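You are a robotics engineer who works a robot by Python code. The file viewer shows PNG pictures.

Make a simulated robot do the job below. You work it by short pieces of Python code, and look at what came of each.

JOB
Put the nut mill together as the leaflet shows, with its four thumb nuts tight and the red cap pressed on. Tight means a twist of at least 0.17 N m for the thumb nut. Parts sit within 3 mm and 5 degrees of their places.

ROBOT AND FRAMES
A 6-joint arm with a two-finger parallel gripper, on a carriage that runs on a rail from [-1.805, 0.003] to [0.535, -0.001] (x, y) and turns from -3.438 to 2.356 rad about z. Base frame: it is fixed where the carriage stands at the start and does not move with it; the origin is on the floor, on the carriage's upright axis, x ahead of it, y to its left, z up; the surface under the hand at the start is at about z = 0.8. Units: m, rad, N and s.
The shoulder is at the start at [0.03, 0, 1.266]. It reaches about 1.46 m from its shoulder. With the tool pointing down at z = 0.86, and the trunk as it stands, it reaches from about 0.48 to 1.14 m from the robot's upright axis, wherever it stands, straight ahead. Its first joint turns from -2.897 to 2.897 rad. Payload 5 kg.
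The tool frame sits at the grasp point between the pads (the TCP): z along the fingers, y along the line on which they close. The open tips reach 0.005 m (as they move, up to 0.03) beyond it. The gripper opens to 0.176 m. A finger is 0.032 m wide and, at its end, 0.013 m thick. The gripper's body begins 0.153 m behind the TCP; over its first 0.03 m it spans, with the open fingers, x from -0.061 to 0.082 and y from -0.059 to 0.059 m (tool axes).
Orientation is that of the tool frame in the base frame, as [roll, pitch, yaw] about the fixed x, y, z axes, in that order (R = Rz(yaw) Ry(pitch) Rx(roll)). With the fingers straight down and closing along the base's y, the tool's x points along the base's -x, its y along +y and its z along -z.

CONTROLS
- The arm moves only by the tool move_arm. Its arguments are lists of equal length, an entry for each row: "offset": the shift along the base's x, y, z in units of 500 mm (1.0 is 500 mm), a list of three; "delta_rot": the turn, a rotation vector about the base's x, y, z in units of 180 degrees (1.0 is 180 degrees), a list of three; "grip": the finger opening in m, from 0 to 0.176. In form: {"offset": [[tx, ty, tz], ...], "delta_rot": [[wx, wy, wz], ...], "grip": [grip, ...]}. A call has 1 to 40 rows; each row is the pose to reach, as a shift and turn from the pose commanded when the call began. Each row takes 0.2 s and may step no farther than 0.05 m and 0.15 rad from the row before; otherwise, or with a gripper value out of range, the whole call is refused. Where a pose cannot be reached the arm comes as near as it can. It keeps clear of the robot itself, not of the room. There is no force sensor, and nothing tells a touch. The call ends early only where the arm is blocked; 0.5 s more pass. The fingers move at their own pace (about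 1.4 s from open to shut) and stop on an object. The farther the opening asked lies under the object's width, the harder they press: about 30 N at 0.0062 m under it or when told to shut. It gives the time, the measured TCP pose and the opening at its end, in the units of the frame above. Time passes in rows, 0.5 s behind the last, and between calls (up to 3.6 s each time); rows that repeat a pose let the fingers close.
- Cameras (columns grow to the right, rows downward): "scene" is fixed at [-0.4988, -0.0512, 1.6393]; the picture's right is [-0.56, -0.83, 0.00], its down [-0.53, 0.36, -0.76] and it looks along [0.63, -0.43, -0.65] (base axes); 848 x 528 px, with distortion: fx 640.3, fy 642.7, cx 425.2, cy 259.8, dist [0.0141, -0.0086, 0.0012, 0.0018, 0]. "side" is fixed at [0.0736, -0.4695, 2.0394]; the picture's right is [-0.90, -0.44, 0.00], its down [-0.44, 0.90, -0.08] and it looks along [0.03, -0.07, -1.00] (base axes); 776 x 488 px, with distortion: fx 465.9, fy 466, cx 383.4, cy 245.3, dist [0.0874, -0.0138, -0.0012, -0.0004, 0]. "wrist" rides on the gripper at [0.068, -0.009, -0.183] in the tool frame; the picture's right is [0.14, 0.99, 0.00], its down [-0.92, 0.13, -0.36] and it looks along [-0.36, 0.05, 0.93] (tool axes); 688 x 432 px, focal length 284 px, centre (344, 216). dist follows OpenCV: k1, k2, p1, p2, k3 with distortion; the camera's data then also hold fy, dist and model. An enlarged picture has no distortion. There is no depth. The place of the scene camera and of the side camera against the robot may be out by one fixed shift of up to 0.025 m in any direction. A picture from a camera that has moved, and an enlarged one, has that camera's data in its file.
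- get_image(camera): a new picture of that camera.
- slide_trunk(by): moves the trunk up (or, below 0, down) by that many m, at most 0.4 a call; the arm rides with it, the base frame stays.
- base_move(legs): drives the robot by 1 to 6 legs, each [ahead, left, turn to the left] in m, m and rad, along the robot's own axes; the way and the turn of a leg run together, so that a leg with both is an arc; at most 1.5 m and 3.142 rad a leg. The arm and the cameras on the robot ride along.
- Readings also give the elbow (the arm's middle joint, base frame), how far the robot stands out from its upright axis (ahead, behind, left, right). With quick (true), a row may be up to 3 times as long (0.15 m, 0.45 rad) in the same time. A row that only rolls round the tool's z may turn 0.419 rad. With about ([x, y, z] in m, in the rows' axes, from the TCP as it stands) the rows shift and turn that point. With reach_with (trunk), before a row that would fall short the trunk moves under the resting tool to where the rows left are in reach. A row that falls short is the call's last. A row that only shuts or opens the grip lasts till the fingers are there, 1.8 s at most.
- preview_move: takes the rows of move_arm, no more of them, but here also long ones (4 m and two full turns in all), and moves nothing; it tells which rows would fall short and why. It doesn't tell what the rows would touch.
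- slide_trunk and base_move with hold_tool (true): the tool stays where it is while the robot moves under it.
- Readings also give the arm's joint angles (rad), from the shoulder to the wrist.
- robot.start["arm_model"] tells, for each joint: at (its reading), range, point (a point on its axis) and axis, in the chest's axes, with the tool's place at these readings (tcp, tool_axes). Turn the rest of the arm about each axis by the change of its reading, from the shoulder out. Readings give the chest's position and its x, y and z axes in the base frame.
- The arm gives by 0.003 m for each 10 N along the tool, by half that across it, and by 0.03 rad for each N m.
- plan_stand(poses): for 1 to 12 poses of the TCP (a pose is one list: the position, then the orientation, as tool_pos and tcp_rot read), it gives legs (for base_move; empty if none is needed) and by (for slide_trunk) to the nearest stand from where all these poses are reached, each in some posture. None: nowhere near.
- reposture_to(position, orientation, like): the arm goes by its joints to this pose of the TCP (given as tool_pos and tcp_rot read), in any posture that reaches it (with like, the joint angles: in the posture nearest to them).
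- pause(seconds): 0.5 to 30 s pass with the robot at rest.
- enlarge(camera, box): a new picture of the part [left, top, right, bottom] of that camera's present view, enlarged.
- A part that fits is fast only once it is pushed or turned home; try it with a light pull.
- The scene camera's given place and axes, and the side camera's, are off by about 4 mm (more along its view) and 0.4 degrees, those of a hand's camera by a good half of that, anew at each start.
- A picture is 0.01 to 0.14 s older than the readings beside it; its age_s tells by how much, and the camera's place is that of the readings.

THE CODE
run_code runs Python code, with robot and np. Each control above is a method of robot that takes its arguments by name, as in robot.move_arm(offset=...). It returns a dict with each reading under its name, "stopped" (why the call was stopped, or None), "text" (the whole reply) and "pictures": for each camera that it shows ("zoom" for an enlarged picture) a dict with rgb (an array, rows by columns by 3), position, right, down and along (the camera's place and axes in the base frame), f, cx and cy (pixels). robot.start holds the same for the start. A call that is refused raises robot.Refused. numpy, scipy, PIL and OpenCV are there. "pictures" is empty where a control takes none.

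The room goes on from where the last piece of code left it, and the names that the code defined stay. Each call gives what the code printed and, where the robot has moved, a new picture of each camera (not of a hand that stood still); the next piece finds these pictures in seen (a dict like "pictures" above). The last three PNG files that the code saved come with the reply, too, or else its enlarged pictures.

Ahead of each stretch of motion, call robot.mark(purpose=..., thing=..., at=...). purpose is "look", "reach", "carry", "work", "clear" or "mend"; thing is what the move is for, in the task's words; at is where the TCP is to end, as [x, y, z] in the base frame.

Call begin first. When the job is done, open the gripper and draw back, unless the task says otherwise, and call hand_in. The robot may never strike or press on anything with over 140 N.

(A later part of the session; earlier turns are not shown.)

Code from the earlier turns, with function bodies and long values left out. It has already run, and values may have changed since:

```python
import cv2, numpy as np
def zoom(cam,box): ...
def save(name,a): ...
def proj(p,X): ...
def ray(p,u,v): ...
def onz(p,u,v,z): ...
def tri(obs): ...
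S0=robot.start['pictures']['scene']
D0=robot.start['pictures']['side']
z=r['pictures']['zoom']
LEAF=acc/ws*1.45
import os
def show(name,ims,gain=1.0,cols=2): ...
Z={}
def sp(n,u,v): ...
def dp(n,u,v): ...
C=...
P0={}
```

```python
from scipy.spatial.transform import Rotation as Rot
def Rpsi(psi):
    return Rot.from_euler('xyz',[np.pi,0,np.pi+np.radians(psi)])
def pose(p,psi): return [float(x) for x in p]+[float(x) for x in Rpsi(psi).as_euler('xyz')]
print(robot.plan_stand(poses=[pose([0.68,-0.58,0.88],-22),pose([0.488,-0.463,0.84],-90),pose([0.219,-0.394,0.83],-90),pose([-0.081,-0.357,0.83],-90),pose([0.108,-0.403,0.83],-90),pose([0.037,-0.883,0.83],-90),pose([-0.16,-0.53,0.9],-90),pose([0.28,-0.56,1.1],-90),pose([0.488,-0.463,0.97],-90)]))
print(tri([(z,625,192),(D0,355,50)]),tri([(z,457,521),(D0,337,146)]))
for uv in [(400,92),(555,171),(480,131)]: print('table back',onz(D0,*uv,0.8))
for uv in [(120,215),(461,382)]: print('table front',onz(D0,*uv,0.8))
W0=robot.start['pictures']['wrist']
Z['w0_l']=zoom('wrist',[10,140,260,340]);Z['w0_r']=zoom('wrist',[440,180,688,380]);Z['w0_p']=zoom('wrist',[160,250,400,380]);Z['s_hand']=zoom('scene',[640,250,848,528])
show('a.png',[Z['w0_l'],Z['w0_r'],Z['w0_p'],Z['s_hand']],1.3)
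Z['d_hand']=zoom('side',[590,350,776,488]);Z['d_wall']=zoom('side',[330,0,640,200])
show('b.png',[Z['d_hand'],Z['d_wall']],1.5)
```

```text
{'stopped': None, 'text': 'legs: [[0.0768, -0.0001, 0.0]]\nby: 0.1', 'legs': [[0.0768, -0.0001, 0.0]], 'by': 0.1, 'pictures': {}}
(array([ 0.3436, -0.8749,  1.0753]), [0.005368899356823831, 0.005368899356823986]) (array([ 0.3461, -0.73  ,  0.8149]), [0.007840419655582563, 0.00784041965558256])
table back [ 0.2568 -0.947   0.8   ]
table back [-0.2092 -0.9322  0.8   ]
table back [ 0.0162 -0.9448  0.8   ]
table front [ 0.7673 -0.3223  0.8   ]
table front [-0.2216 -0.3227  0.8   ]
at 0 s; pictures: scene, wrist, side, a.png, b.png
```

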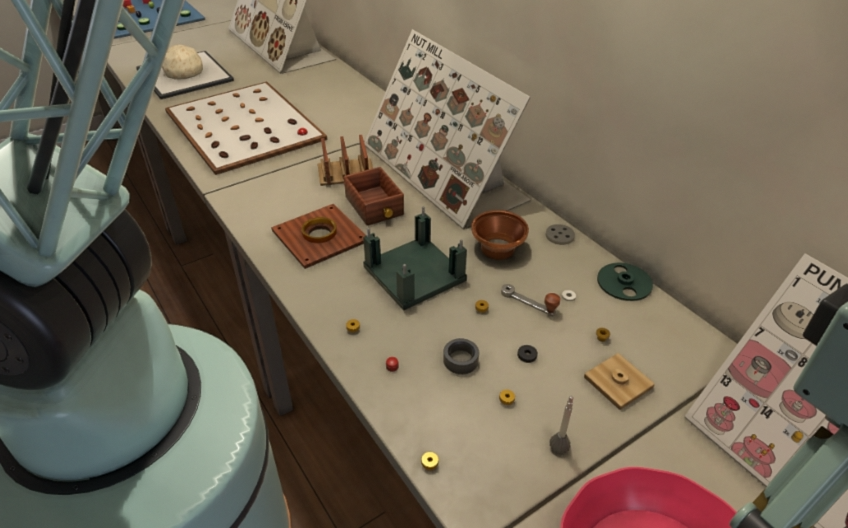

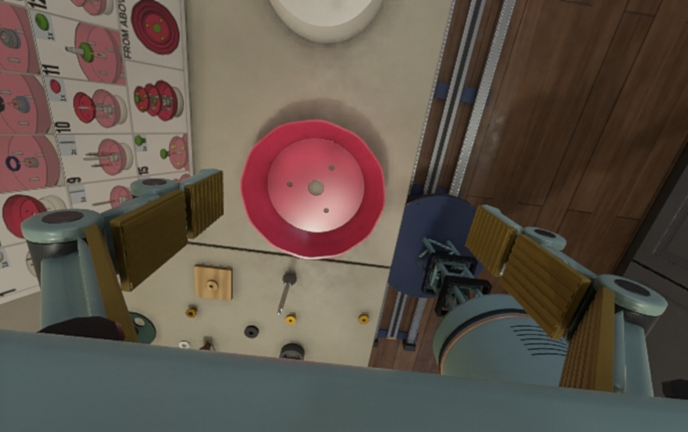

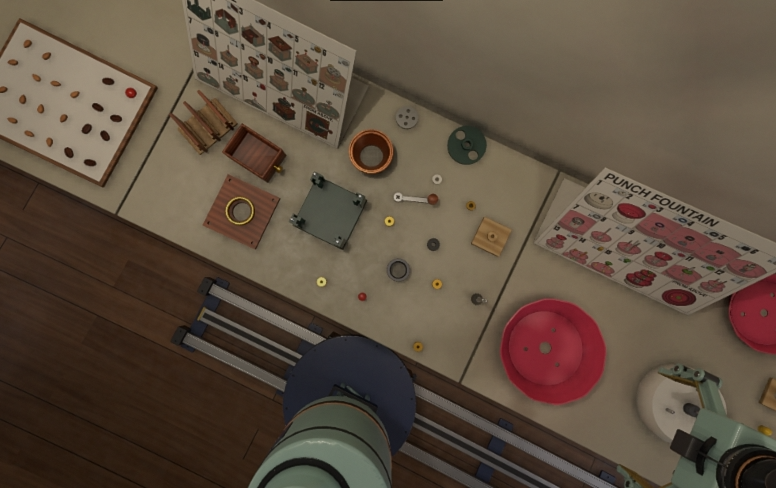

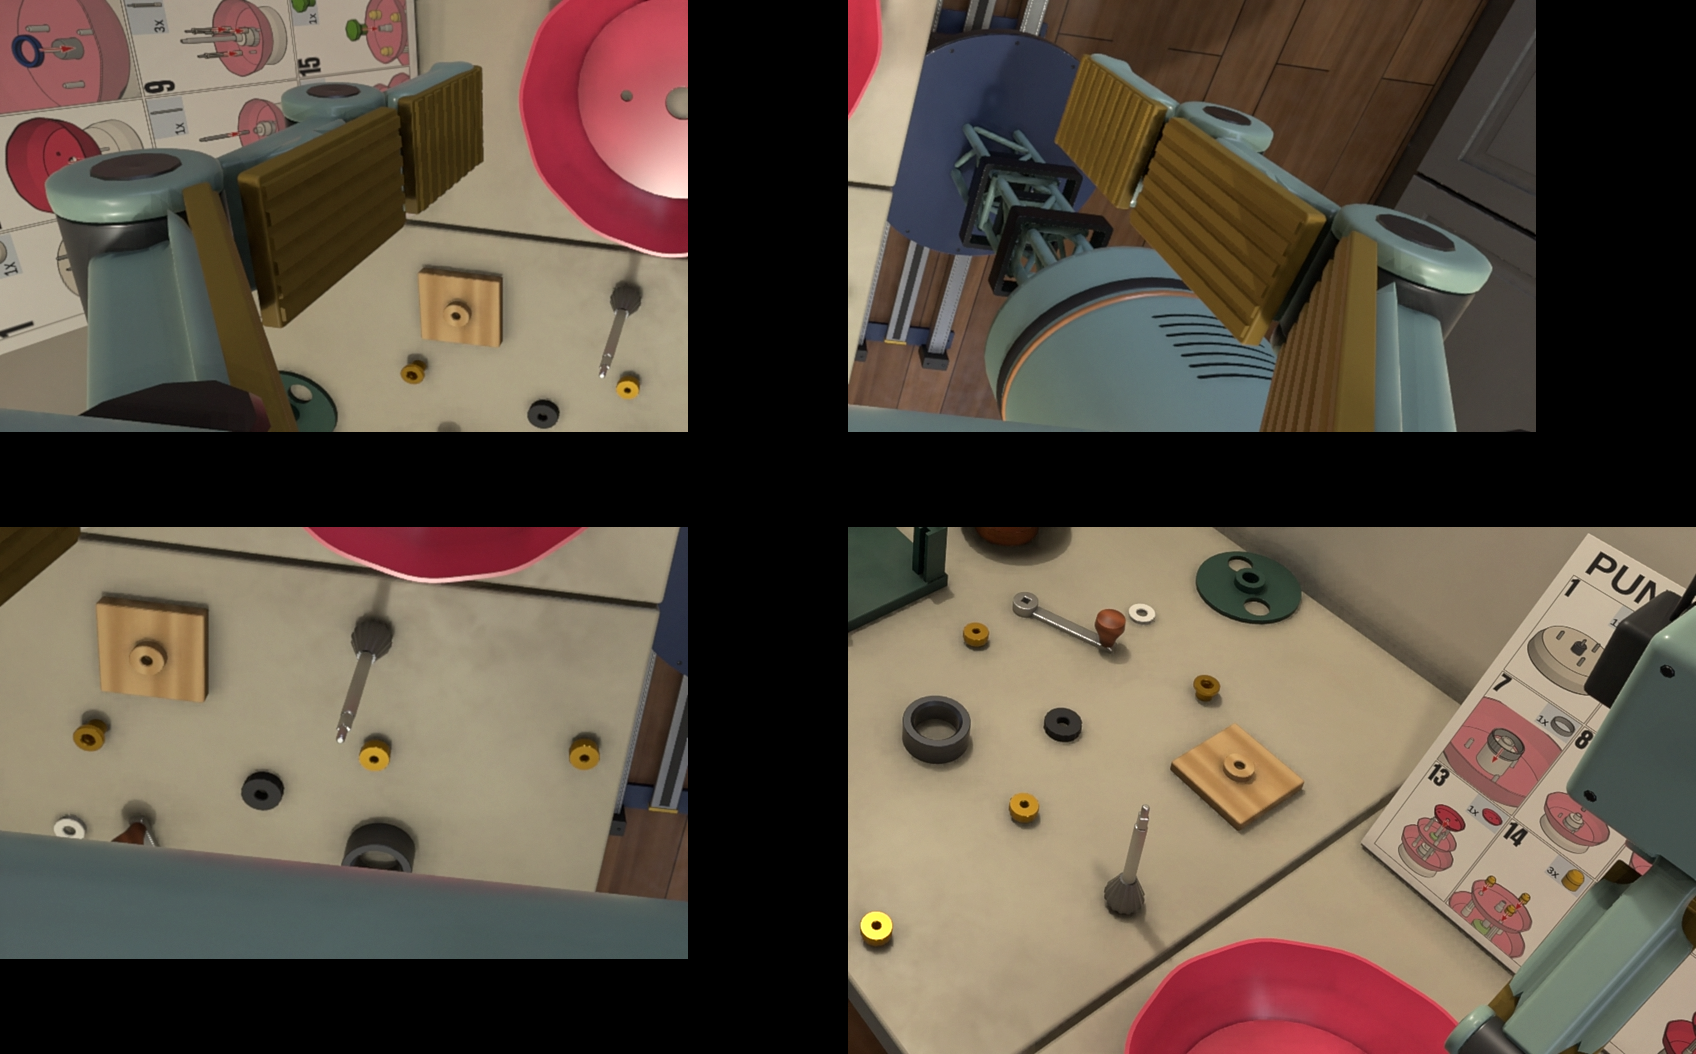

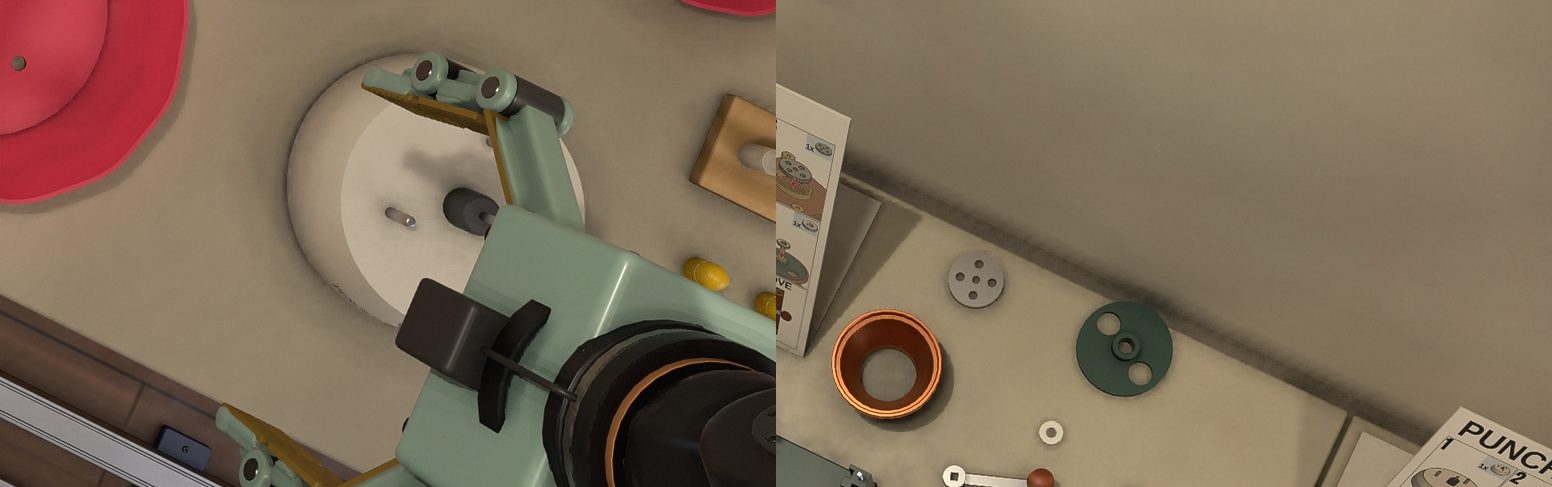

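```python
robot.mark(purpose='reach',thing='wall panel',at=[0.066,-0.442,1.15])
r=robot.base_move(legs=[[0.52,0,0]])
print(r['text'])
LOG=[r]
W1=r['pictures']['wrist'];print({k:v for k,v in W1.items() if k!='rgb'})
```

```text
time: 3.3
tool_pos: [0.0665, -0.4417, 1.1493]
tcp_rot: [-3.141, -0.001, 3.138]
opening: 0.1758
joint angles: [2.4, 0.464, 0.0, 2.018, 0.0, 0.66, -2.4]
elbow: [0.3055, -0.2246, 1.8257]
trunk travel left (down, up): [-0.233, 0.117]
robot x, y, heading: [0.5176, -0.0011, -0.006]
stands out: [0.247, 2.557, 0.257, 0.562]
chest position: [0.5211, -0.002, 1.2664]
chest axes: [[1.0, -0.003, 0.0], [0.003, 1.0, 0.0001], [0.0, -0.0001, 1.0]]
Traceback (most recent call last):
  File "code7", line 5, in <module>
    W1=r['pictures']['wrist'];print({k:v for k,v in W1.items() if k!='rgb'})
       ~~~~~~~~~~~~~^^^^^^^^^
KeyError: 'wrist'
at 3 s; pictures: scene, wrist, side
```

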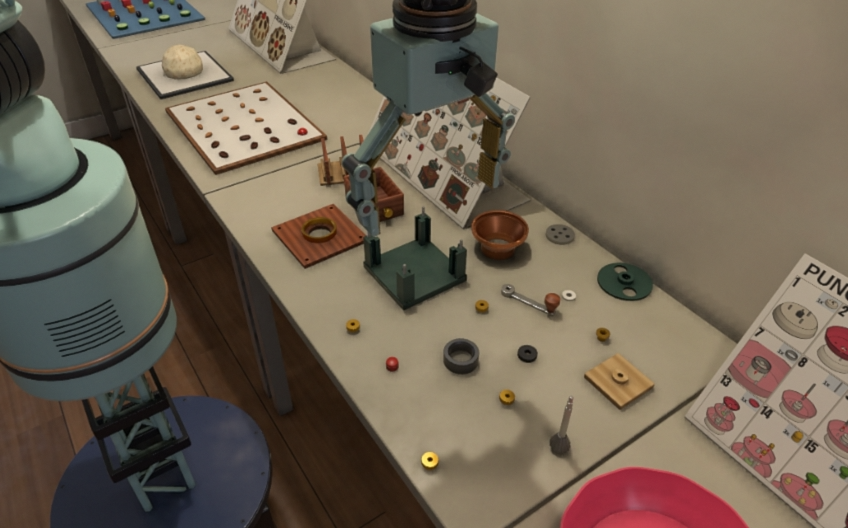

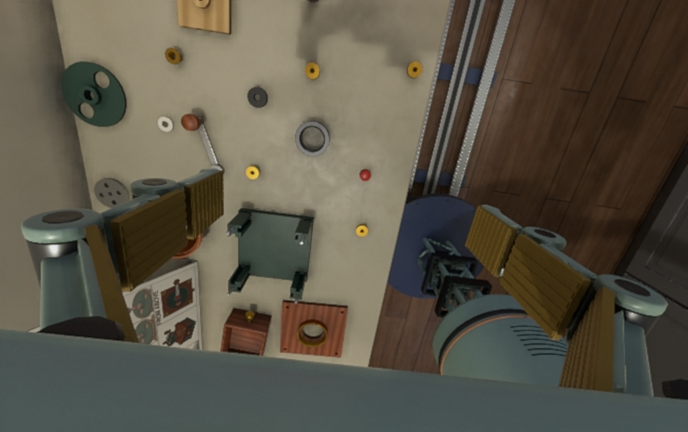

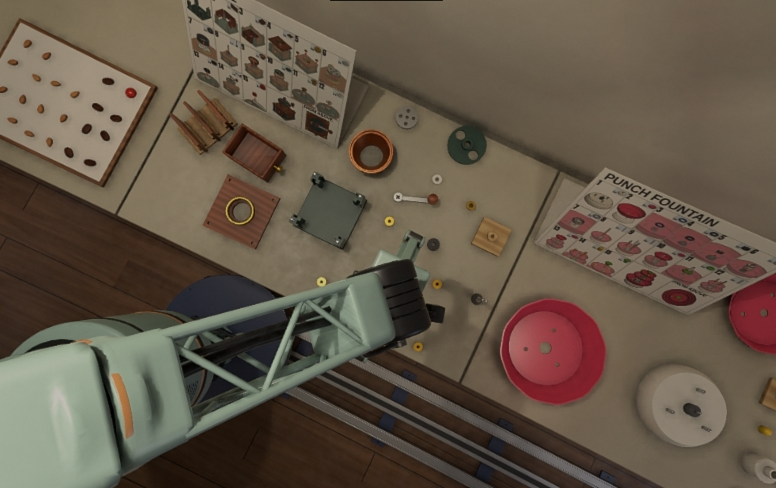

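```python
W1=seen['wrist'];print({k:v for k,v in W1.items() if k!='rgb'})
Z['w1_a']=zoom('wrist',[40,30,240,220]);Z['w1_b']=zoom('wrist',[230,50,440,200]);Z['w1_c']=zoom('wrist',[200,195,400,365]);Z['s1_hand']=zoom('scene',[320,0,540,260])
show('a.png',[Z['w1_a'],Z['w1_b'],Z['w1_c'],Z['s1_hand']],1.3)
Z['s1_far']=zoom('scene',[0,0,330,200])
show('b.png',[Z['s1_far'],zoom('scene',[470,130,760,380])],1.6)
```

```text
{'position': array([-0.0023, -0.4519,  1.3335]), 'right': array([-0.1364,  0.9907,  0.0007]), 'down': array([0.9237, 0.1269, 0.3613]), 'along': array([ 0.3578,  0.05  , -0.9324]), 'f': 284.1, 'cx': 344.0, 'cy': 216.0, 'age_s': 0.037}
at 3 s; pictures: a.png, b.png
```

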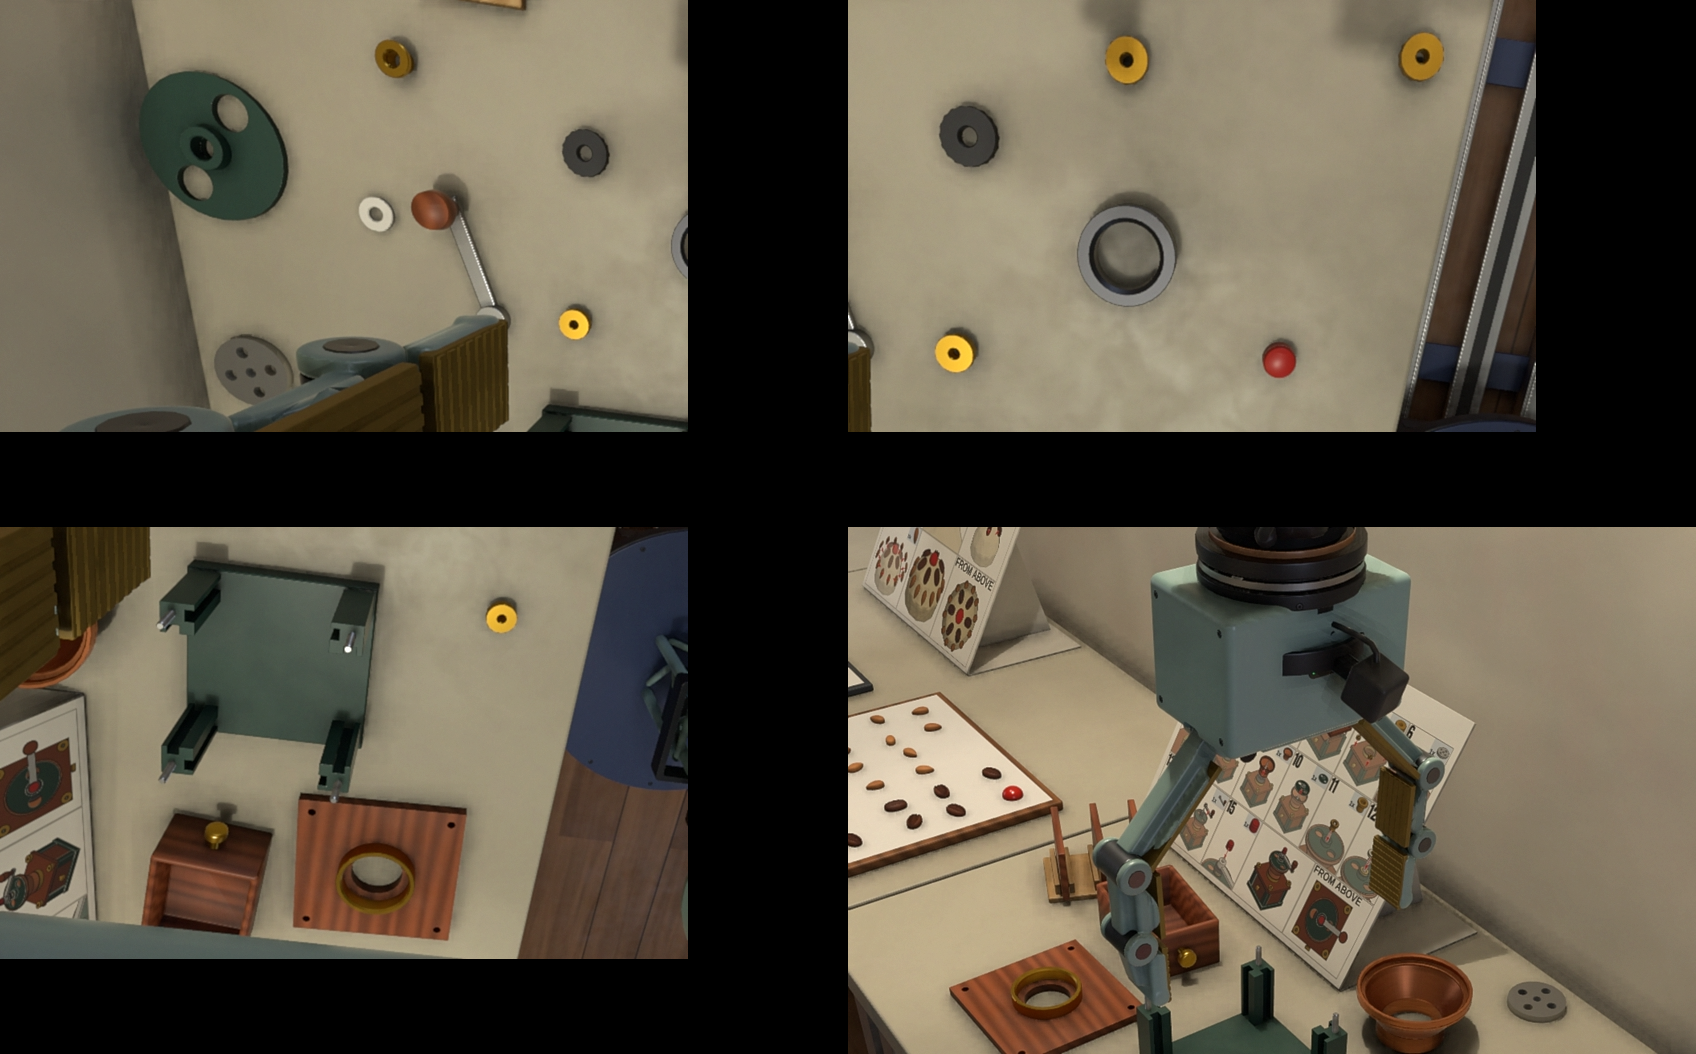

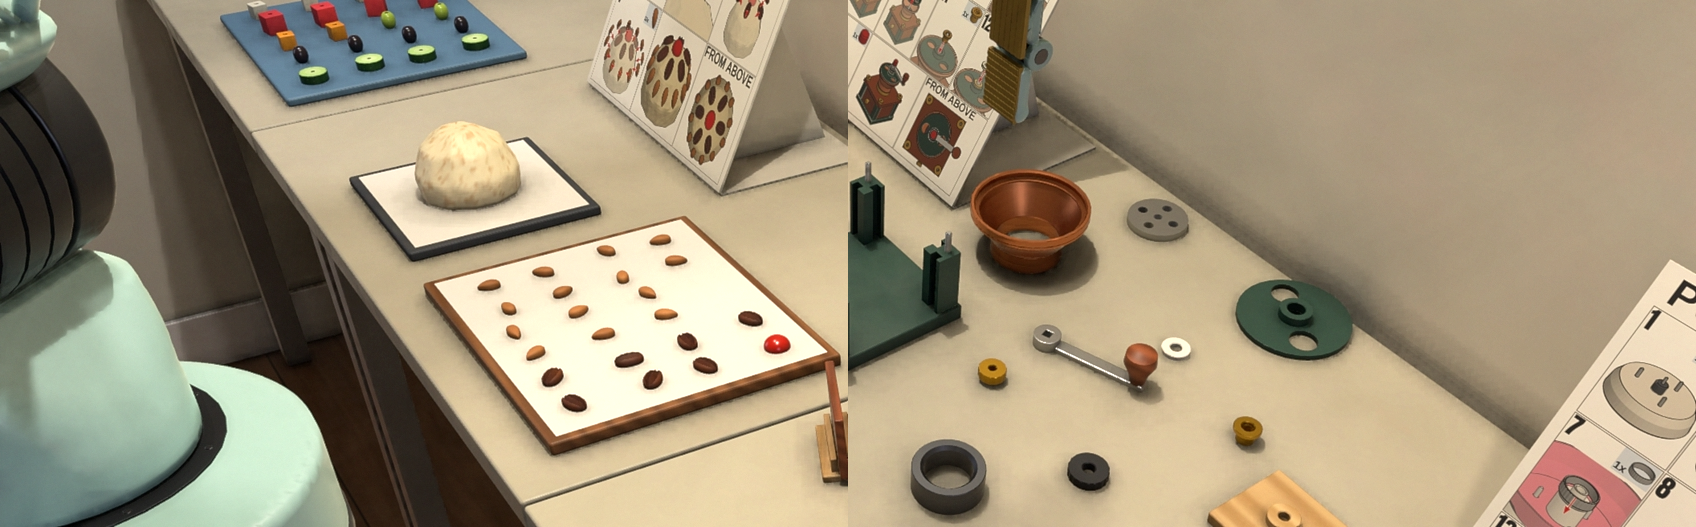

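```python
from scipy.optimize import least_squares
OBS=[]  # (point, cam, poseid, pic(meta only), u, v, sigma_px)
def meta(p): return {k:v for k,v in p.items() if k!='rgb'}
def camof(p):
    if np.linalg.norm(p['position']-S0['position'])<1e-3: return 'scene'
    if np.linalg.norm(p['position']-D0['position'])<1e-3: return 'side'
    return 'wrist'
def pid(p): return tuple(np.round(p['position'],4))
def addobs(n,p,u,v,s=1.0): OBS.append((n,camof(p),pid(p),meta(p),float(u),float(v),s))
for k,o in C.items():
    if k[0] in 'pd' or k in('knob','hopper','cap'): s=3
    else: s=1.2
    for (p,u,v) in o: addobs(k,p,u,v,s)
def wp(n,u,v): return (Z[n],u%848,v%527)
for n,o in {'stand':wp('w0_p',146,660),'shafttop':wp('w0_p',341,737),'nut2':wp('w0_p',374,759),'nut4':wp('w0_p',584,757),'wheel':wp('w0_p',261,794),'bush':wp('w0_p',89,739),'washer':wp('w0_p',69,831)}.items(): addobs(n,*o,1.2)
for n,o in [('lid',wp('w1_a',202,147)),('bush',wp('w1_a',392,58)),('washer',wp('w1_a',376,214)),('sieve',wp('w1_a',251,372)),('nut1',wp('w1_b',954,353)),('nut2',wp('w1_b',1126,60)),('nut4',wp('w1_b',1422,57)),('wheel',wp('w1_b',968,136)),('ring',wp('w1_b',1126,256)),('nut3',wp('w1_c',501,618)),('studB',wp('w1_c',161,626)),('studC',wp('w1_c',348,649)),('studA',wp('w1_c',164,778)),('studD',wp('w1_c',334,799)),('h2',wp('w1_c',312,812)),('h3',wp('w1_c',451,825)),('h4',wp('w1_c',437,930)),('h1',wp('w1_c',306,918))]: addobs(n,*o,1.2)
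addobs('nut3',*dp('d_ring',914,141),1.2);addobs('nut4',*dp('d_ring',1343,428),1.2);addobs('nut4',*sp('s_hand',876,925),1.2)
CAL={'scene':np.zeros(6),'side':np.zeros(6),'wrist':np.zeros(6)};PC={}
def corr(p,cal=None,pc=None):
    c=camof(p); x=(CAL if cal is None else cal)[c]; q=dict(p)
    R=np.stack([p['right'],p['down'],p['along']],1)
    U,_,Vt=np.linalg.svd(R);R=U@Vt
    pos=p['position']+(R@x[:3] if c=='wrist' else x[:3]); R=R@Rot.from_rotvec(x[3:]).as_matrix()
    y=(PC if pc is None else pc).get(pid(p)) if c=='wrist' else None
    if y is not None: pos=pos+y[:3]; R=Rot.from_rotvec(y[3:]).as_matrix()@R
    q['position']=pos;q['right'],q['down'],q['along']=R.T; q['raw']=meta(p)
    return q
PT={k:v.copy() for k,v in P0.items()};PT['nut3']=np.array([.219,-.394,.82]);PT['nut4']=np.array([-.08,-.357,.82])
EXTRA=[]
def BA(verbose=True):
    global CAL,PC
    names=sorted({o[0] for o in OBS}); pids=sorted({o[2] for o in OBS if o[1]=='wrist'})
    for n in names:
        if n not in PT: PT[n]=tri([(corr(o[3]),o[4],o[5]) for o in OBS if o[0]==n])[0]
    groups={}
    for i,o in enumerate(OBS): groups.setdefault((o[1],o[2]),[]).append(i)
    G=[]
    for key,ii in groups.items():
        p=OBS[ii[0]][3]
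        xy=[];w=[]
        for i in ii:
            o=OBS[i];d=ray(o[3],o[4],o[5]);xy.append([d@o[3]['right']/(d@o[3]['along']),d@o[3]['down']/(d@o[3]['along'])]);w.append(o[3]['f']/o[6])
        G.append((p,np.array([names.index(OBS[i][0]) for i in ii]),np.array(xy),np.array(w),ii))
    def un(x):
        cal={c:x[6*i:6*i+6] for i,c in enumerate(['scene','side','wrist'])}
        pc={k:x[18+6*i:24+6*i] for i,k in enumerate(pids)}
        return cal,pc,x[18+6*len(pids):].reshape(-1,3)
    def res(x,parts=False):
        cal,pc,X=un(x);out=[];per={}
        for p,idx,xy,w,ii in G:
            q=corr(p,cal,pc);d=X[idx]-q['position'];zz=d@q['along']
            e=(np.stack([d@q['right']/zz,d@q['down']/zz],1)-xy)*w[:,None];out.append(e.ravel())
            if parts:
                for i,ee in zip(ii,e): per[i]=ee
        if parts: return per
        for c in('scene','side'): out+=[cal[c][:3]/0.015,cal[c][3:]/0.006]
        out+=[cal['wrist'][:3]/0.002,cal['wrist'][3:]/0.004]
        for k in pids: out+=[pc[k][:3]/0.0004,pc[k][3:]/0.001]
        for f in EXTRA: out.append(np.atleast_1d(f(dict(zip(names,X)),cal,pc)))
        return np.concatenate(out)
    x0=np.concatenate([CAL['scene'],CAL['side'],CAL['wrist']]+[PC.get(k,np.zeros(6)) for k in pids]+[PT[n] for n in names])
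    s=least_squares(res,x0,x_scale=0.001,loss='soft_l1',f_scale=2.0,max_nfev=60)
    CAL,PC,X=un(s.x)
    for n,xx in zip(names,X): PT[n]=xx
    sd=np.sqrt(np.diag(np.linalg.pinv(s.jac.T@s.jac)))
    if verbose:
        for i,c in enumerate(CAL): print(c,np.round(CAL[c]*1000,2),'+-',np.round(sd[6*i:6*i+6]*1000,2))
        per=res(s.x,True);print('rms',np.sqrt(np.mean([e**2 for e in per.values()])))
        print('bad',[(OBS[i][0],OBS[i][1],np.round(e,1)) for i,e in per.items() if np.abs(e).max()>2.5])
    global PSD; PSD=dict(zip(names,sd[18+6*len(pids):].reshape(-1,3)))
BA()
for n in PT: print(n,PT[n],np.round(PSD[n]*1000,1))
```

```text
scene [-0.39  8.94 -4.86 -3.26  4.36 -1.49] +- [2.77 2.97 3.77 3.24 2.55 2.59]
side [ 6.49 10.53 -8.98 -1.08 -1.   -0.9 ] +- [4.77 4.12 3.24 3.93 3.5  1.98]
wrist [-0.31 -0.06 -0.28  0.31  1.29 -0.91] +- [1.98 1.97 1.98 2.42 3.01 2.06]
rms 0.29971473589323866
bad []
studA [ 0.3478 -0.6178  0.8975] [2.7 2.8 3. ]
studB [ 0.2229 -0.6177  0.8983] [2.5 2.7 2.8]
studC [ 0.2226 -0.4933  0.8985] [2.5 2.6 2.7]
studD [ 0.3474 -0.4933  0.8974] [2.7 2.7 2.9]
nut1 [ 0.1355 -0.6041  0.813 ] [2.5 2.8 2.9]
nut2 [-0.0486 -0.5105  0.8128] [2.5 2.7 2.6]
wheel [ 0.0044 -0.6001  0.8086] [2.5 2.7 2.7]
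stand [-0.1229 -0.6854  0.8187] [2.6 2.8 2.7]
shafttop [-0.1585 -0.5209  0.9195] [2.4 2.5 2.4]
cap [ 0.1123 -0.3958  0.8141] [2.9 2.9 3.5]
ring [ 0.0583 -0.4988  0.8232] [2.5 2.7 2.7]
h1 [ 0.5576 -0.5167  0.8118] [3.2 3.  3.6]
h2 [ 0.4334 -0.5195  0.8114] [2.9 2.9 3.3]
h3 [ 0.4308 -0.3954  0.8109] [2.9 2.9 3.2]
h4 [ 0.5546 -0.3923  0.8116] [3.2 3.  3.5]
collar [ 0.4939 -0.4562  0.8244] [3.  2.9 3.4]
washer [ 0.0706 -0.7609  0.8052] [2.5 2.9 2.9]
bush [-0.0391 -0.7345  0.8153] [2.6 2.8 2.8]
lid [ 0.0392 -0.8777  0.8154] [2.6 3.1 3.1]
sieve [ 0.2153 -0.8752  0.8081] [2.7 3.3 3.5]
hub [ 0.1424 -0.6718  0.812 ] [2.5 2.8 3. ]
knob [ 0.0579 -0.7017  0.8384] [2.6 2.9 3.1]
hopper [ 0.2532 -0.7389  0.8591] [3.3 3.5 4.3]
dr1 [ 0.5887 -0.5708  0.8554] [4.  3.3 4.3]
dr2 [ 0.578  -0.6565  0.8556] [4.  3.4 4.4]
dr3 [ 0.4595 -0.6428  0.8555] [3.5 3.3 4.1]
dr4 [ 0.4701 -0.5574  0.8562] [3.6 3.2 4. ]
p1a [ 0.7399 -0.597   0.8714] [4.7 3.5 4.8]
p1b [ 0.6408 -0.556   0.8736] [4.2 3.3 4.4]
p2a [ 0.7235 -0.6385  0.8709] [4.6 3.5 4.8]
p2b [ 0.6234 -0.5969  0.8732] [4.1 3.3 4.4]
p3a [ 0.706  -0.6796  0.871 ] [4.6 3.6 4.8]
p3b [ 0.6063 -0.6375  0.8732] [4.  3.4 4.4]
nut3 [ 0.2243 -0.3834  0.8122] [2.8 2.8 5. ]
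nut4 [-0.0733 -0.3441  0.8125] [2.5 2.7 2.7]
at 3 s; pictures: none, as the robot has not moved
```

```python
from scipy.spatial.transform import Slerp
CMD={'p':np.array([0.0667,-0.4418,1.1497]),'R':Rpsi(-0.17),'psi':-0.17,'tilt':np.zeros(3),'g':0.176}
HIST=[]
def Rof(psi,tilt): return Rot.from_rotvec(tilt)*Rpsi(psi)
def rd(r):
    R=Rot.from_euler('xyz',r['tcp_rot']);return np.array(r['tool_pos']),R
def plan(wps,v=0.042,w=0.13,blend=0.03,vend=0.35,ramp=2.5):
    # wps: dicts p, psi, g, tilt, v (step limit on the leg that ends there)
    st=[np.r_[CMD['p'],CMD['psi'],CMD['g'],CMD['tilt']]];vs=[]
    for q in wps:
        l=st[-1].copy()
        if q.get('p') is not None: l[:3]=q['p']
        if q.get('psi') is not None: l[3]=q['psi']
        if q.get('g') is not None: l[4]=q['g']
        if q.get('tilt') is not None: l[5:8]=q['tilt']
        st.append(l);vs.append(q.get('v',v))
    st=np.array(st);d=np.diff(st,axis=0)
    T=[max(np.linalg.norm(x[:3])/vv,(abs(np.radians(x[3]))+np.linalg.norm(x[5:8]))/w,abs(x[4])/0.028,1e-3) for x,vv in zip(d,vs)]
    tt=np.r_[0,np.cumsum(T)];dt=0.02
    t=np.arange(-ramp,tt[-1]+ramp,dt)
    Y=np.stack([np.interp(t,tt,st[:,i]) for i in range(8)],1)
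    k=max(int(ramp/dt*0.6),1);ker=np.ones(k)/k
    Y=np.stack([np.convolve(np.pad(Y[:,i],(k,k),'edge'),ker,'same')[k:-k] for i in range(8)],1)
    t0=-k*dt/2;t1=tt[-1]+k*dt/2;n=int(np.ceil(t1-t0))
    ts=np.linspace(t0,t1,n+1)[1:]
    rows=np.stack([np.interp(ts,t,Y[:,i]) for i in range(8)],1);rows[-1]=st[-1]
    return rows
def args(rows):
    return dict(offset=[((x[:3]-CMD['p'])/0.5).tolist() for x in rows],delta_rot=[((Rof(x[3],x[5:8])*CMD['R'].inv()).as_rotvec()/np.pi).tolist() for x in rows],grip=[float(np.clip(x[4],0,0.176)) for x in rows])
def run(rows,quiet=False):
    global LAST
    for i in range(0,len(rows),40):
        part=rows[i:i+40]
        r=robot.move_arm(**args(part));x=part[-1]
        CMD.update(p=x[:3].copy(),psi=x[3],g=x[4],tilt=x[5:8].copy(),R=Rof(x[3],x[5:8]))
        p,R=rd(r);e=p-CMD['p'];er=(R*CMD['R'].inv()).as_rotvec();HIST.append((CMD['p'].copy(),CMD['psi'],e,er,r['opening']));LAST=r
        if not quiet or r['stopped']: print('t',r['time'],'n',len(part),'pos',p,'psi',round(x[3],1),'err mm',np.round(e*1000,1),'mrad',np.round(er*1000,1),'open',r['opening'],'q6',r['joint angles'][6],'stop',r['stopped'])
        if r['stopped']: print(r['text']);raise RuntimeError('stopped')
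    return r
def go(*wps,**kw): return run(plan(list(wps),**kw))
def grip(g): return run(np.array([np.r_[CMD['p'],CMD['psi'],g,CMD['tilt']]]))
def prev(*wps,**kw):
    rows=plan(list(wps),**kw);k=int(np.ceil(len(rows)/40));rows2=rows[::-1][::k][::-1]
    print(len(rows),robot.preview_move(**args(rows2))['text'])
c1=(PT['p1a']+PT['p1b'])/2;print(c1,np.degrees(np.arctan2(*(PT['p1a']-PT['p1b'])[1::-1])))
w=[dict(p=[0.55,-0.555,1.02],psi=-20,g=0.03),dict(p=[c1[0],c1[1],0.945],psi=-22.5,g=0.024)]
prev(*w)
robot.mark(purpose='reach',thing='wall panel',at=[c1[0],c1[1],0.945])
r=go(*w);print(r['text'],r['pictures'].keys())
```

```text
[ 0.6904 -0.5765  0.8725] -22.450261591065857
18 every row is in reach
t 7.8 n 18 pos [ 0.6918 -0.5771  0.9445] psi -22.5 err mm [ 1.4 -0.6 -0.5] mrad [-0.9 -0.7 -0.9] open 0.0242 q6 -0.927 stop None
time: 7.8
tool_pos: [0.6918, -0.5771, 0.9445]
tcp_rot: [-3.141, 0.001, 2.748]
opening: 0.0242
joint angles: [1.328, 0.707, 0.0, 2.241, -0.012, 0.19, -0.927]
elbow: [0.6599, -0.4437, 1.7303]
joints allow a turn about the tool's z of: [4.014, -2.094]
trunk travel left (down, up): [-0.233, 0.117]
robot x, y, heading: [0.5181, -0.0011, -0.006]
stands out: [0.247, 2.557, 0.257, 0.644]
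chest position: [0.5216, -0.002, 1.2664]
chest axes: [[1.0, -0.003, 0.0], [0.003, 1.0, 0.0001], [0.0, -0.0001, 1.0]] dict_keys([])
at 8 s; pictures: scene, wrist, side
```

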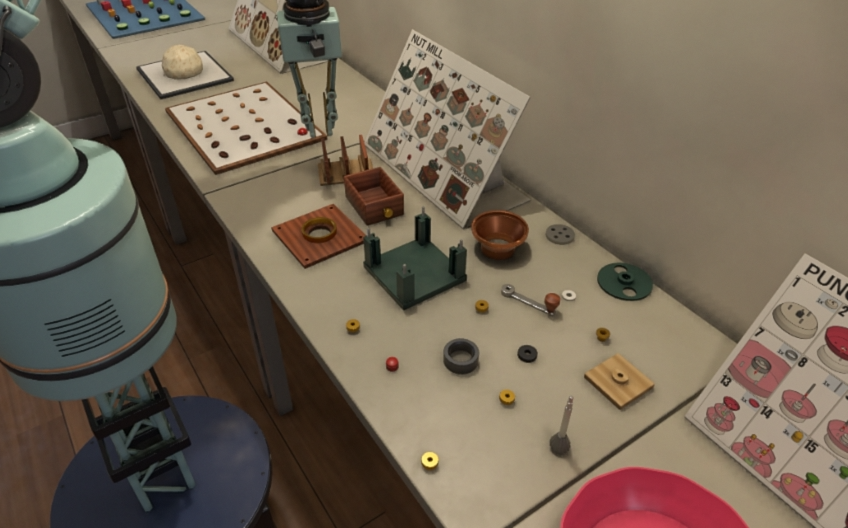

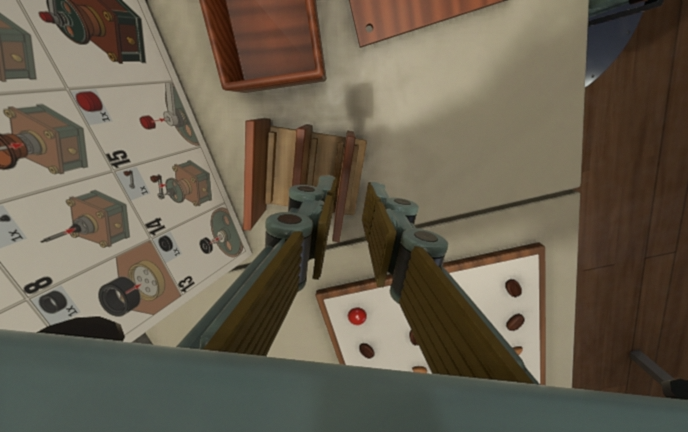

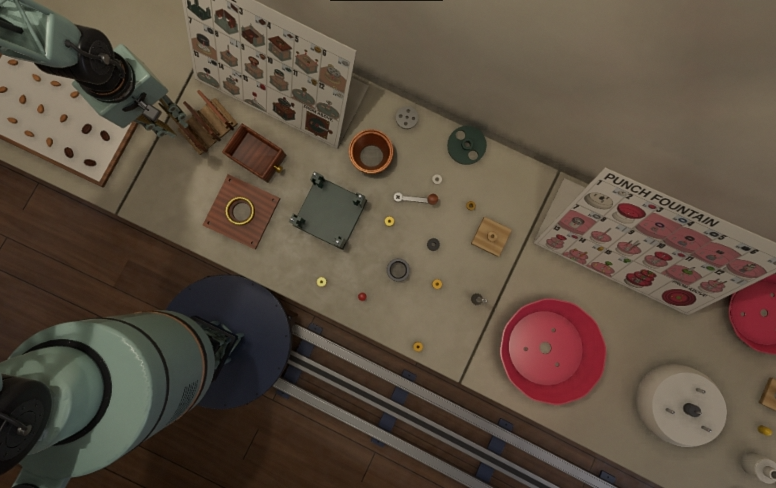

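```python
def zc(cam,X,half=None):
    # enlargement centred on a 3D point; half = half width in px of the full picture
    p={'scene':S0,'side':D0}.get(cam)
    if p is None: p=robot.get_image(camera='wrist')['pictures']['wrist']
    h,w=p['rgb'].shape[:2]
    u,v=proj(corr(p),X)[0]
    if half is None: half=w/12
    hv=half*h/w
    u=np.clip(u,half,w-half);v=np.clip(v,hv,h-hv)
    return zoom(cam,[u-half,v-hv,u+half,v+hv])
R2=LAST
Z['w2_a']=zoom('wrist',[230,105,420,250]);Z['w2_b']=zoom('wrist',[195,0,400,110]);Z['w2_f']=zoom('wrist',[270,160,430,260]);Z['s2_f']=zoom('scene',[260,95,400,190])
show('a.png',[Z['w2_a'],Z['w2_b'],Z['w2_f'],Z['s2_f']],1.4)
Z['d2_f']=zoom('side',[125,85,245,160]);Z['s2_h']=zoom('scene',[230,0,420,150])
show('b.png',[Z['d2_f'],Z['s2_h']],1.5)
```

```text
at 8 s; pictures: a.png, b.png
```

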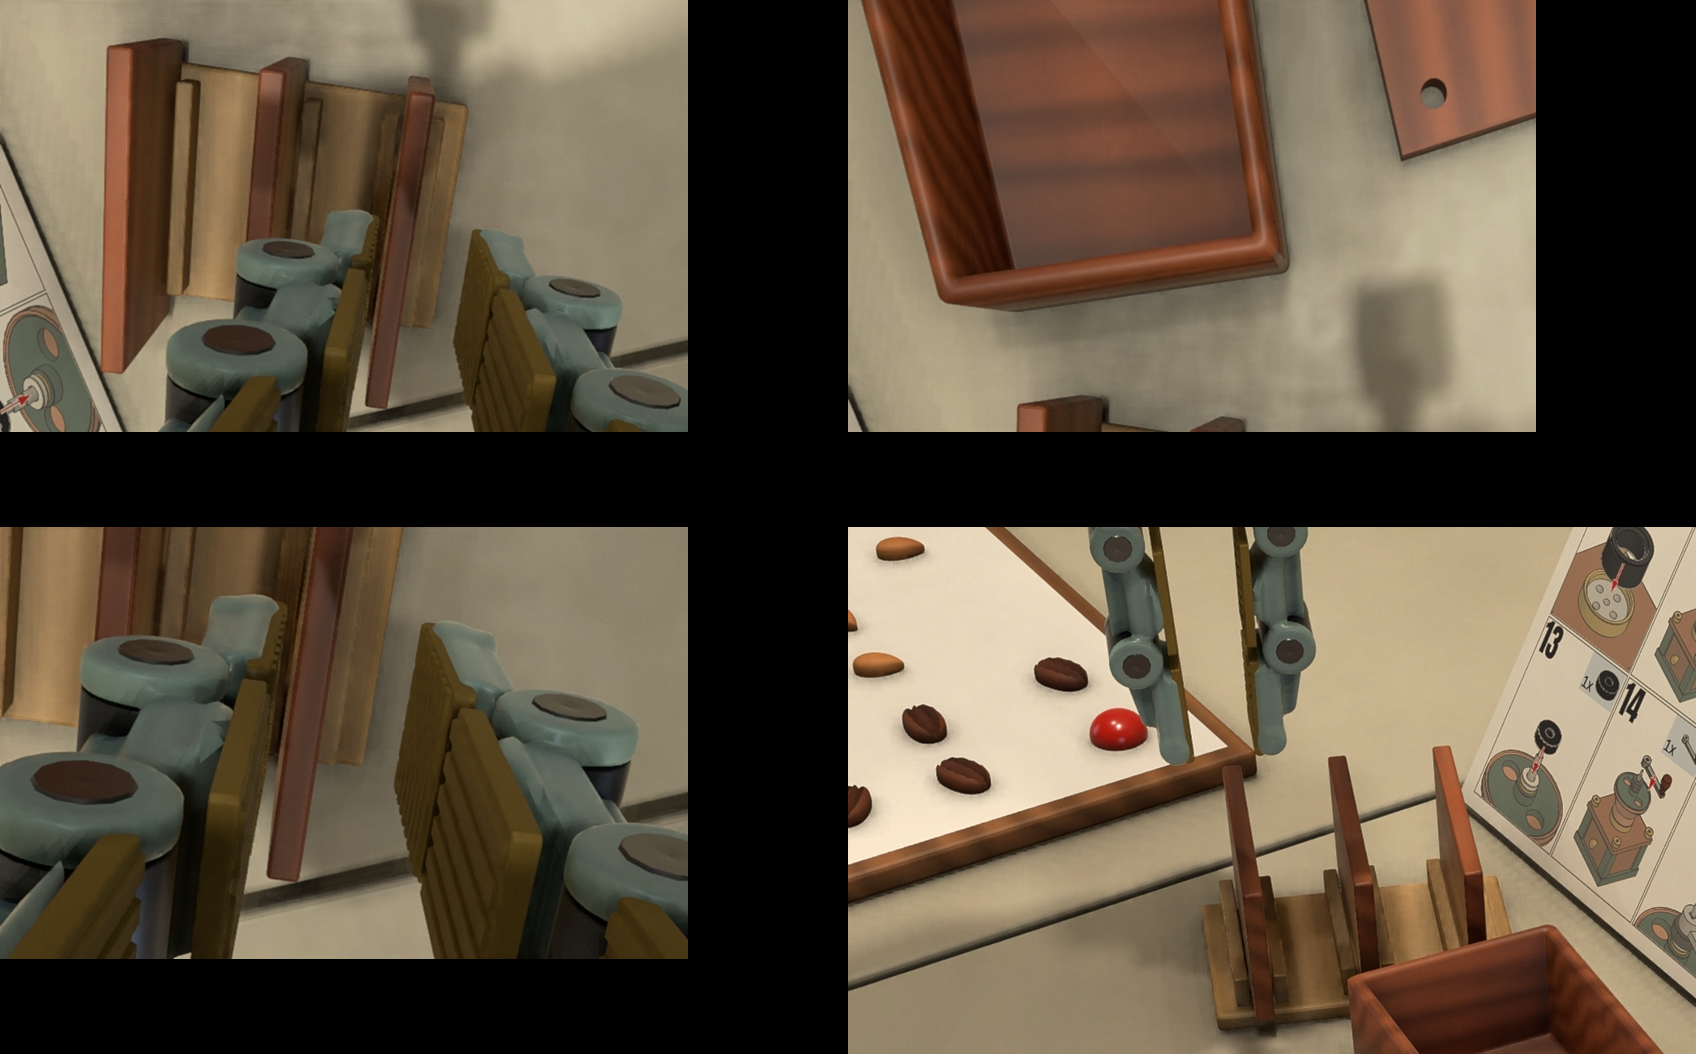

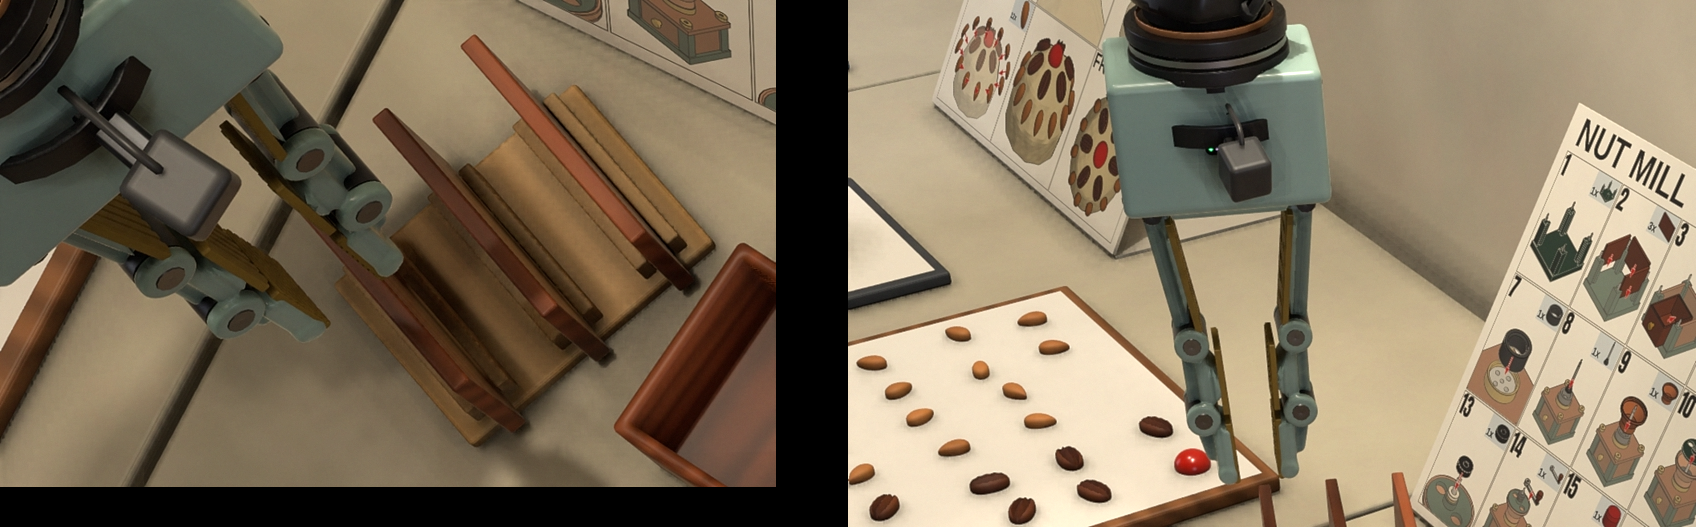

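```python
def mount(rr,p):
    t,R=rd(rr);R=R.as_matrix()
    return R.T@(p['position']-t),R.T@np.stack([p['right'],p['down'],p['along']],1)
ms=[mount(robot.start,W0),mount(LOG[0],W1),mount(R2,Z['w2_a'])]
for m in ms: print(m[0],m[1].T.ravel())
MT=np.mean([m[0] for m in ms],0);MR=Rot.from_matrix(np.array([m[1] for m in ms])).mean().as_matrix()
def toolof(p,pc=None):
    R=np.stack([p['right'],p['down'],p['along']],1);U,_,Vt=np.linalg.svd(R);R=U@Vt
    pos=p['position'];y=(PC if pc is None else pc).get(pid(p))
    if y is not None: pos=pos+y[:3];R=Rot.from_rotvec(y[3:]).as_matrix()@R
    Rt=R@MR.T;return pos-Rt@MT,Rt
def intool(p,X,pc=None):
    t,R=toolof(p,pc);return (np.array(X)-t)@R
for n,o in [('f2_dm',wp('w2_f',156,652)),('f2_dp',wp('w2_f',569,707)),('f2_mm',wp('w2_f',85,780)),('f2_mp',wp('w2_a',644,391)),
 ('f2_dp',sp('s2_f',1136,665)),('f2_mp',sp('s2_f',1117,548)),('f2_dm',sp('s2_f',1289,650)),('f2_mm',sp('s2_f',1281,533)),
 ('f2_dm',dp('d2_f',368,210)),('f2_mm',dp('d2_f',311,160)),('f2_dp',dp('d2_f',241,320)),('f2_mp',dp('d2_f',169,279)),('h1',wp('w2_b',1434,93))]: addobs(n,*o,1.2)
for n,o in [('f2_tm',wp('w2_f',283,606)),('f2_tp',wp('w2_f',424,625)),('f2_tp',sp('s2_f',1191,758)),('f2_tm',sp('s2_f',1257,752)),('f2_tp',dp('d2_f',328,324)),('f2_tm',dp('d2_f',385,277))]: addobs(n,*o,3)
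OBS[:]=[o for o in OBS if not (o[0][0]=='p' and len(o[0])==3)]
for n,o in [('p1a',wp('w2_a',377,406)),('p1b',wp('w2_a',421,93)),('p2b',wp('w2_a',272,70)),('p3b',wp('w2_a',120,46)),('p3a',wp('w2_a',113,372)),
 ('p1a',sp('s2_f',1232,768)),('p1b',sp('s2_f',1252,895)),('p2a',sp('s2_f',1337,758)),('p2b',sp('s2_f',1362,884)),('p3a',sp('s2_f',1441,748)),('p3b',sp('s2_f',1473,873)),
 ('p1b',dp('d2_f',468,382)),('p2a',dp('d2_f',380,114)),('p2b',dp('d2_f',550,302)),('p3a',dp('d2_f',467,41)),('p3b',dp('d2_f',646,236))]: addobs(n,*o,2)
w2=meta(Z['w2_a'])
def ex1(X,cal,pc):
    o=[]
    for a in 'dm':
        A=intool(w2,X['f2_%sp'%a],pc);B=intool(w2,X['f2_%sm'%a],pc)
        o+=[(A[1]+B[1])/0.0004,(A[0]-B[0])/0.0002,(A[2]-B[2])/0.0002]
    return np.array(o)
def ex2(X,cal,pc):
    zs=np.array([X['stud'+k][2] for k in 'ABCD']);zn=np.array([X['nut%d'%k][2] for k in(1,2,3,4)]);zh=np.array([X['h%d'%k][2] for k in(1,2,3,4)])
    return np.r_[zs-zs.mean(),zn-zn.mean(),zh-zh.mean()]/0.0002
EXTRA[:]=[ex1,ex2]
BA()
for n in PT:
    if n[:2]=='f2': print(n,intool(w2,PT[n]))
    elif n[0] in 'ps' or n[0]=='h': print(n,PT[n],np.round(PSD[n]*1000,1))
for i in '123':
    a,b=PT['p%sa'%i],PT['p%sb'%i];print((a+b)/2,np.linalg.norm(a-b),np.degrees(np.arctan2(*(a-b)[1::-1])))
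```

```text
[ 0.0679 -0.0109 -0.1833] [ 0.1375  0.9905  0.0008 -0.9225  0.1285 -0.364  -0.3608  0.0492  0.9313]
[ 0.0689 -0.0106 -0.1841] [ 0.14    0.9902 -0.0011 -0.9229  0.13   -0.3623 -0.3586  0.0518  0.932 ]
[ 0.0687 -0.0088 -0.1835] [ 0.1412  0.99    0.0041 -0.923   0.133  -0.361  -0.3579  0.0472  0.9326]
scene [-0.5   7.07 -1.05 -6.23  5.8  -1.25] +- [2.68 1.79 2.91 1.84 1.59 1.75]
side [ 6.84  5.65 -4.98 -1.9  -1.04  0.39] +- [4.05 2.6  2.36 2.65 2.76 1.25]
wrist [-3.47 -0.77 -0.42  1.76  0.27  0.26] +- [0.4  1.85 1.96 1.51 1.93 1.45]
rms 0.49388162052599105
bad [('p2b', 'side', array([-0. ,  3.3])), ('p3b', 'side', array([-2.6,  0.2]))]
studA [ 0.349  -0.6228  0.8951] [1.9 0.9 2.2]
studB [ 0.2238 -0.6229  0.8952] [1.8 0.8 2.2]
studC [ 0.2238 -0.4978  0.8952] [1.9 0.8 2.2]
studD [ 0.3487 -0.4976  0.8951] [1.9 0.8 2.2]
stand [-0.1242 -0.6901  0.8166] [1.9 1.1 2.5]
shafttop [-0.1596 -0.5248  0.9183] [2.  0.9 2.3]
h1 [ 0.5606 -0.5217  0.8073] [1.8 0.9 2.2]
h2 [ 0.4356 -0.5243  0.8073] [1.9 0.9 2.2]
h3 [ 0.4329 -0.3994  0.8073] [1.9 0.9 2.2]
h4 [ 0.5578 -0.3966  0.8073] [2.  0.9 2.2]
sieve [ 0.2157 -0.8818  0.8046] [1.8 1.4 2.7]
hub [ 0.1425 -0.677   0.8089] [1.8 1.  2.5]
hopper [ 0.254  -0.7447  0.8558] [2.7 2.3 3.9]
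p1a [ 0.7459 -0.6034  0.8653] [2.2 1.2 2.7]
p1b [ 0.6482 -0.5635  0.866 ] [1.9 1.  2.4]
p2a [ 0.7281 -0.6449  0.8654] [2.3 1.2 2.8]
p2b [ 0.6314 -0.6047  0.8665] [1.9 1.  2.4]
p3a [ 0.7113 -0.6865  0.8651] [2.  1.2 2.6]
p3b [ 0.6132 -0.6461  0.8655] [1.8 1.  2.4]
f2_dm [ 0.0189 -0.03   -0.0155]
f2_dp [ 0.0189  0.03   -0.0155]
f2_mm [ 0.0188 -0.0313 -0.0651]
f2_mp [ 0.0188  0.0314 -0.0651]
f2_tm [ 0.0171 -0.013   0.0294]
f2_tp [0.0173 0.0128 0.0288]
[ 0.6971 -0.5834  0.8657] 0.10544396396806265 -22.218241547656437
[ 0.6798 -0.6248  0.8659] 0.10475590326866216 -22.57392980477908
[ 0.6623 -0.6663  0.8653] 0.10612859432448637 -22.364526123444428
at 8 s; pictures: none, as the robot has not moved
```

```python
for i in range(2):
    g=robot.get_image(camera='wrist');print(g.keys(),g['text']);print(meta(g['pictures']['wrist']))
print(meta(seen['wrist']));print(meta(Z['w2_a']));print(meta(Z['w1_a']));print(meta(Z['w0_p']))
print({k:np.round(v*1000,2) for k,v in PC.items()})
```

```text
dict_keys(['stopped', 'text', 'taken', 'pictures']) taken
{'position': array([ 0.6249, -0.5587,  1.1279]), 'right': array([ 0.2493,  0.9684, -0.0048]), 'down': array([ 0.9032, -0.2308,  0.3618]), 'along': array([ 0.3493, -0.0945, -0.9323]), 'f': 284.1, 'cx': 344.0, 'cy': 216.0, 'age_s': 0.023}
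dict_keys(['stopped', 'text', 'taken', 'pictures']) taken
{'position': array([ 0.6249, -0.5587,  1.1279]), 'right': array([ 0.2493,  0.9684, -0.0048]), 'down': array([ 0.9032, -0.2308,  0.3618]), 'along': array([ 0.3493, -0.0945, -0.9323]), 'f': 284.1, 'cx': 344.0, 'cy': 216.0, 'age_s': 0.023}
{'position': array([ 0.6249, -0.5587,  1.1279]), 'right': array([ 0.2493,  0.9684, -0.0048]), 'down': array([ 0.9032, -0.2308,  0.3618]), 'along': array([ 0.3493, -0.0945, -0.9323]), 'f': 284.1, 'cx': 344.0, 'cy': 216.0, 'age_s': 0.023}
{'position': array([ 0.6249, -0.5587,  1.1279]), 'right': array([ 0.2493,  0.9684, -0.0048]), 'down': array([ 0.9032, -0.2308,  0.3618]), 'along': array([ 0.3493, -0.0945, -0.9323]), 'f': 846.4, 'cx': 400.6, 'cy': 330.7, 'age_s': 0.023}
{'position': array([-0.0023, -0.4519,  1.3335]), 'right': array([-0.1364,  0.9907,  0.0007]), 'down': array([0.9237, 0.1269, 0.3613]), 'along': array([ 0.3578,  0.05  , -0.9324]), 'f': 645.9, 'cx': 782.1, 'cy': 422.9, 'age_s': 0.037}
{'position': array([-0.5212, -0.453 ,  1.3338]), 'right': array([-0.1381,  0.9904, -0.0001]), 'down': array([0.9228, 0.1288, 0.3632]), 'along': array([ 0.3598,  0.05  , -0.9316]), 'f': 814.4, 'cx': 527.5, 'cy': -67.8, 'age_s': 0.033}
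{(np.float64(-0.5212), np.float64(-0.453), np.float64(1.3338)): array([-0.15,  0.06, -0.11,  0.44,  1.19,  0.  ]), (np.float64(-0.0023), np.float64(-0.4519), np.float64(1.3335)): array([ 0.22, -0.12,  0.  , -0.25, -0.97,  0.1 ]), (np.float64(0.6249), np.float64(-0.5587), np.float64(1.1279)): array([-0.08,  0.05,  0.11, -0.18,  0.03,  0.02])}
at 8 s; pictures: none, as the robot has not moved
```

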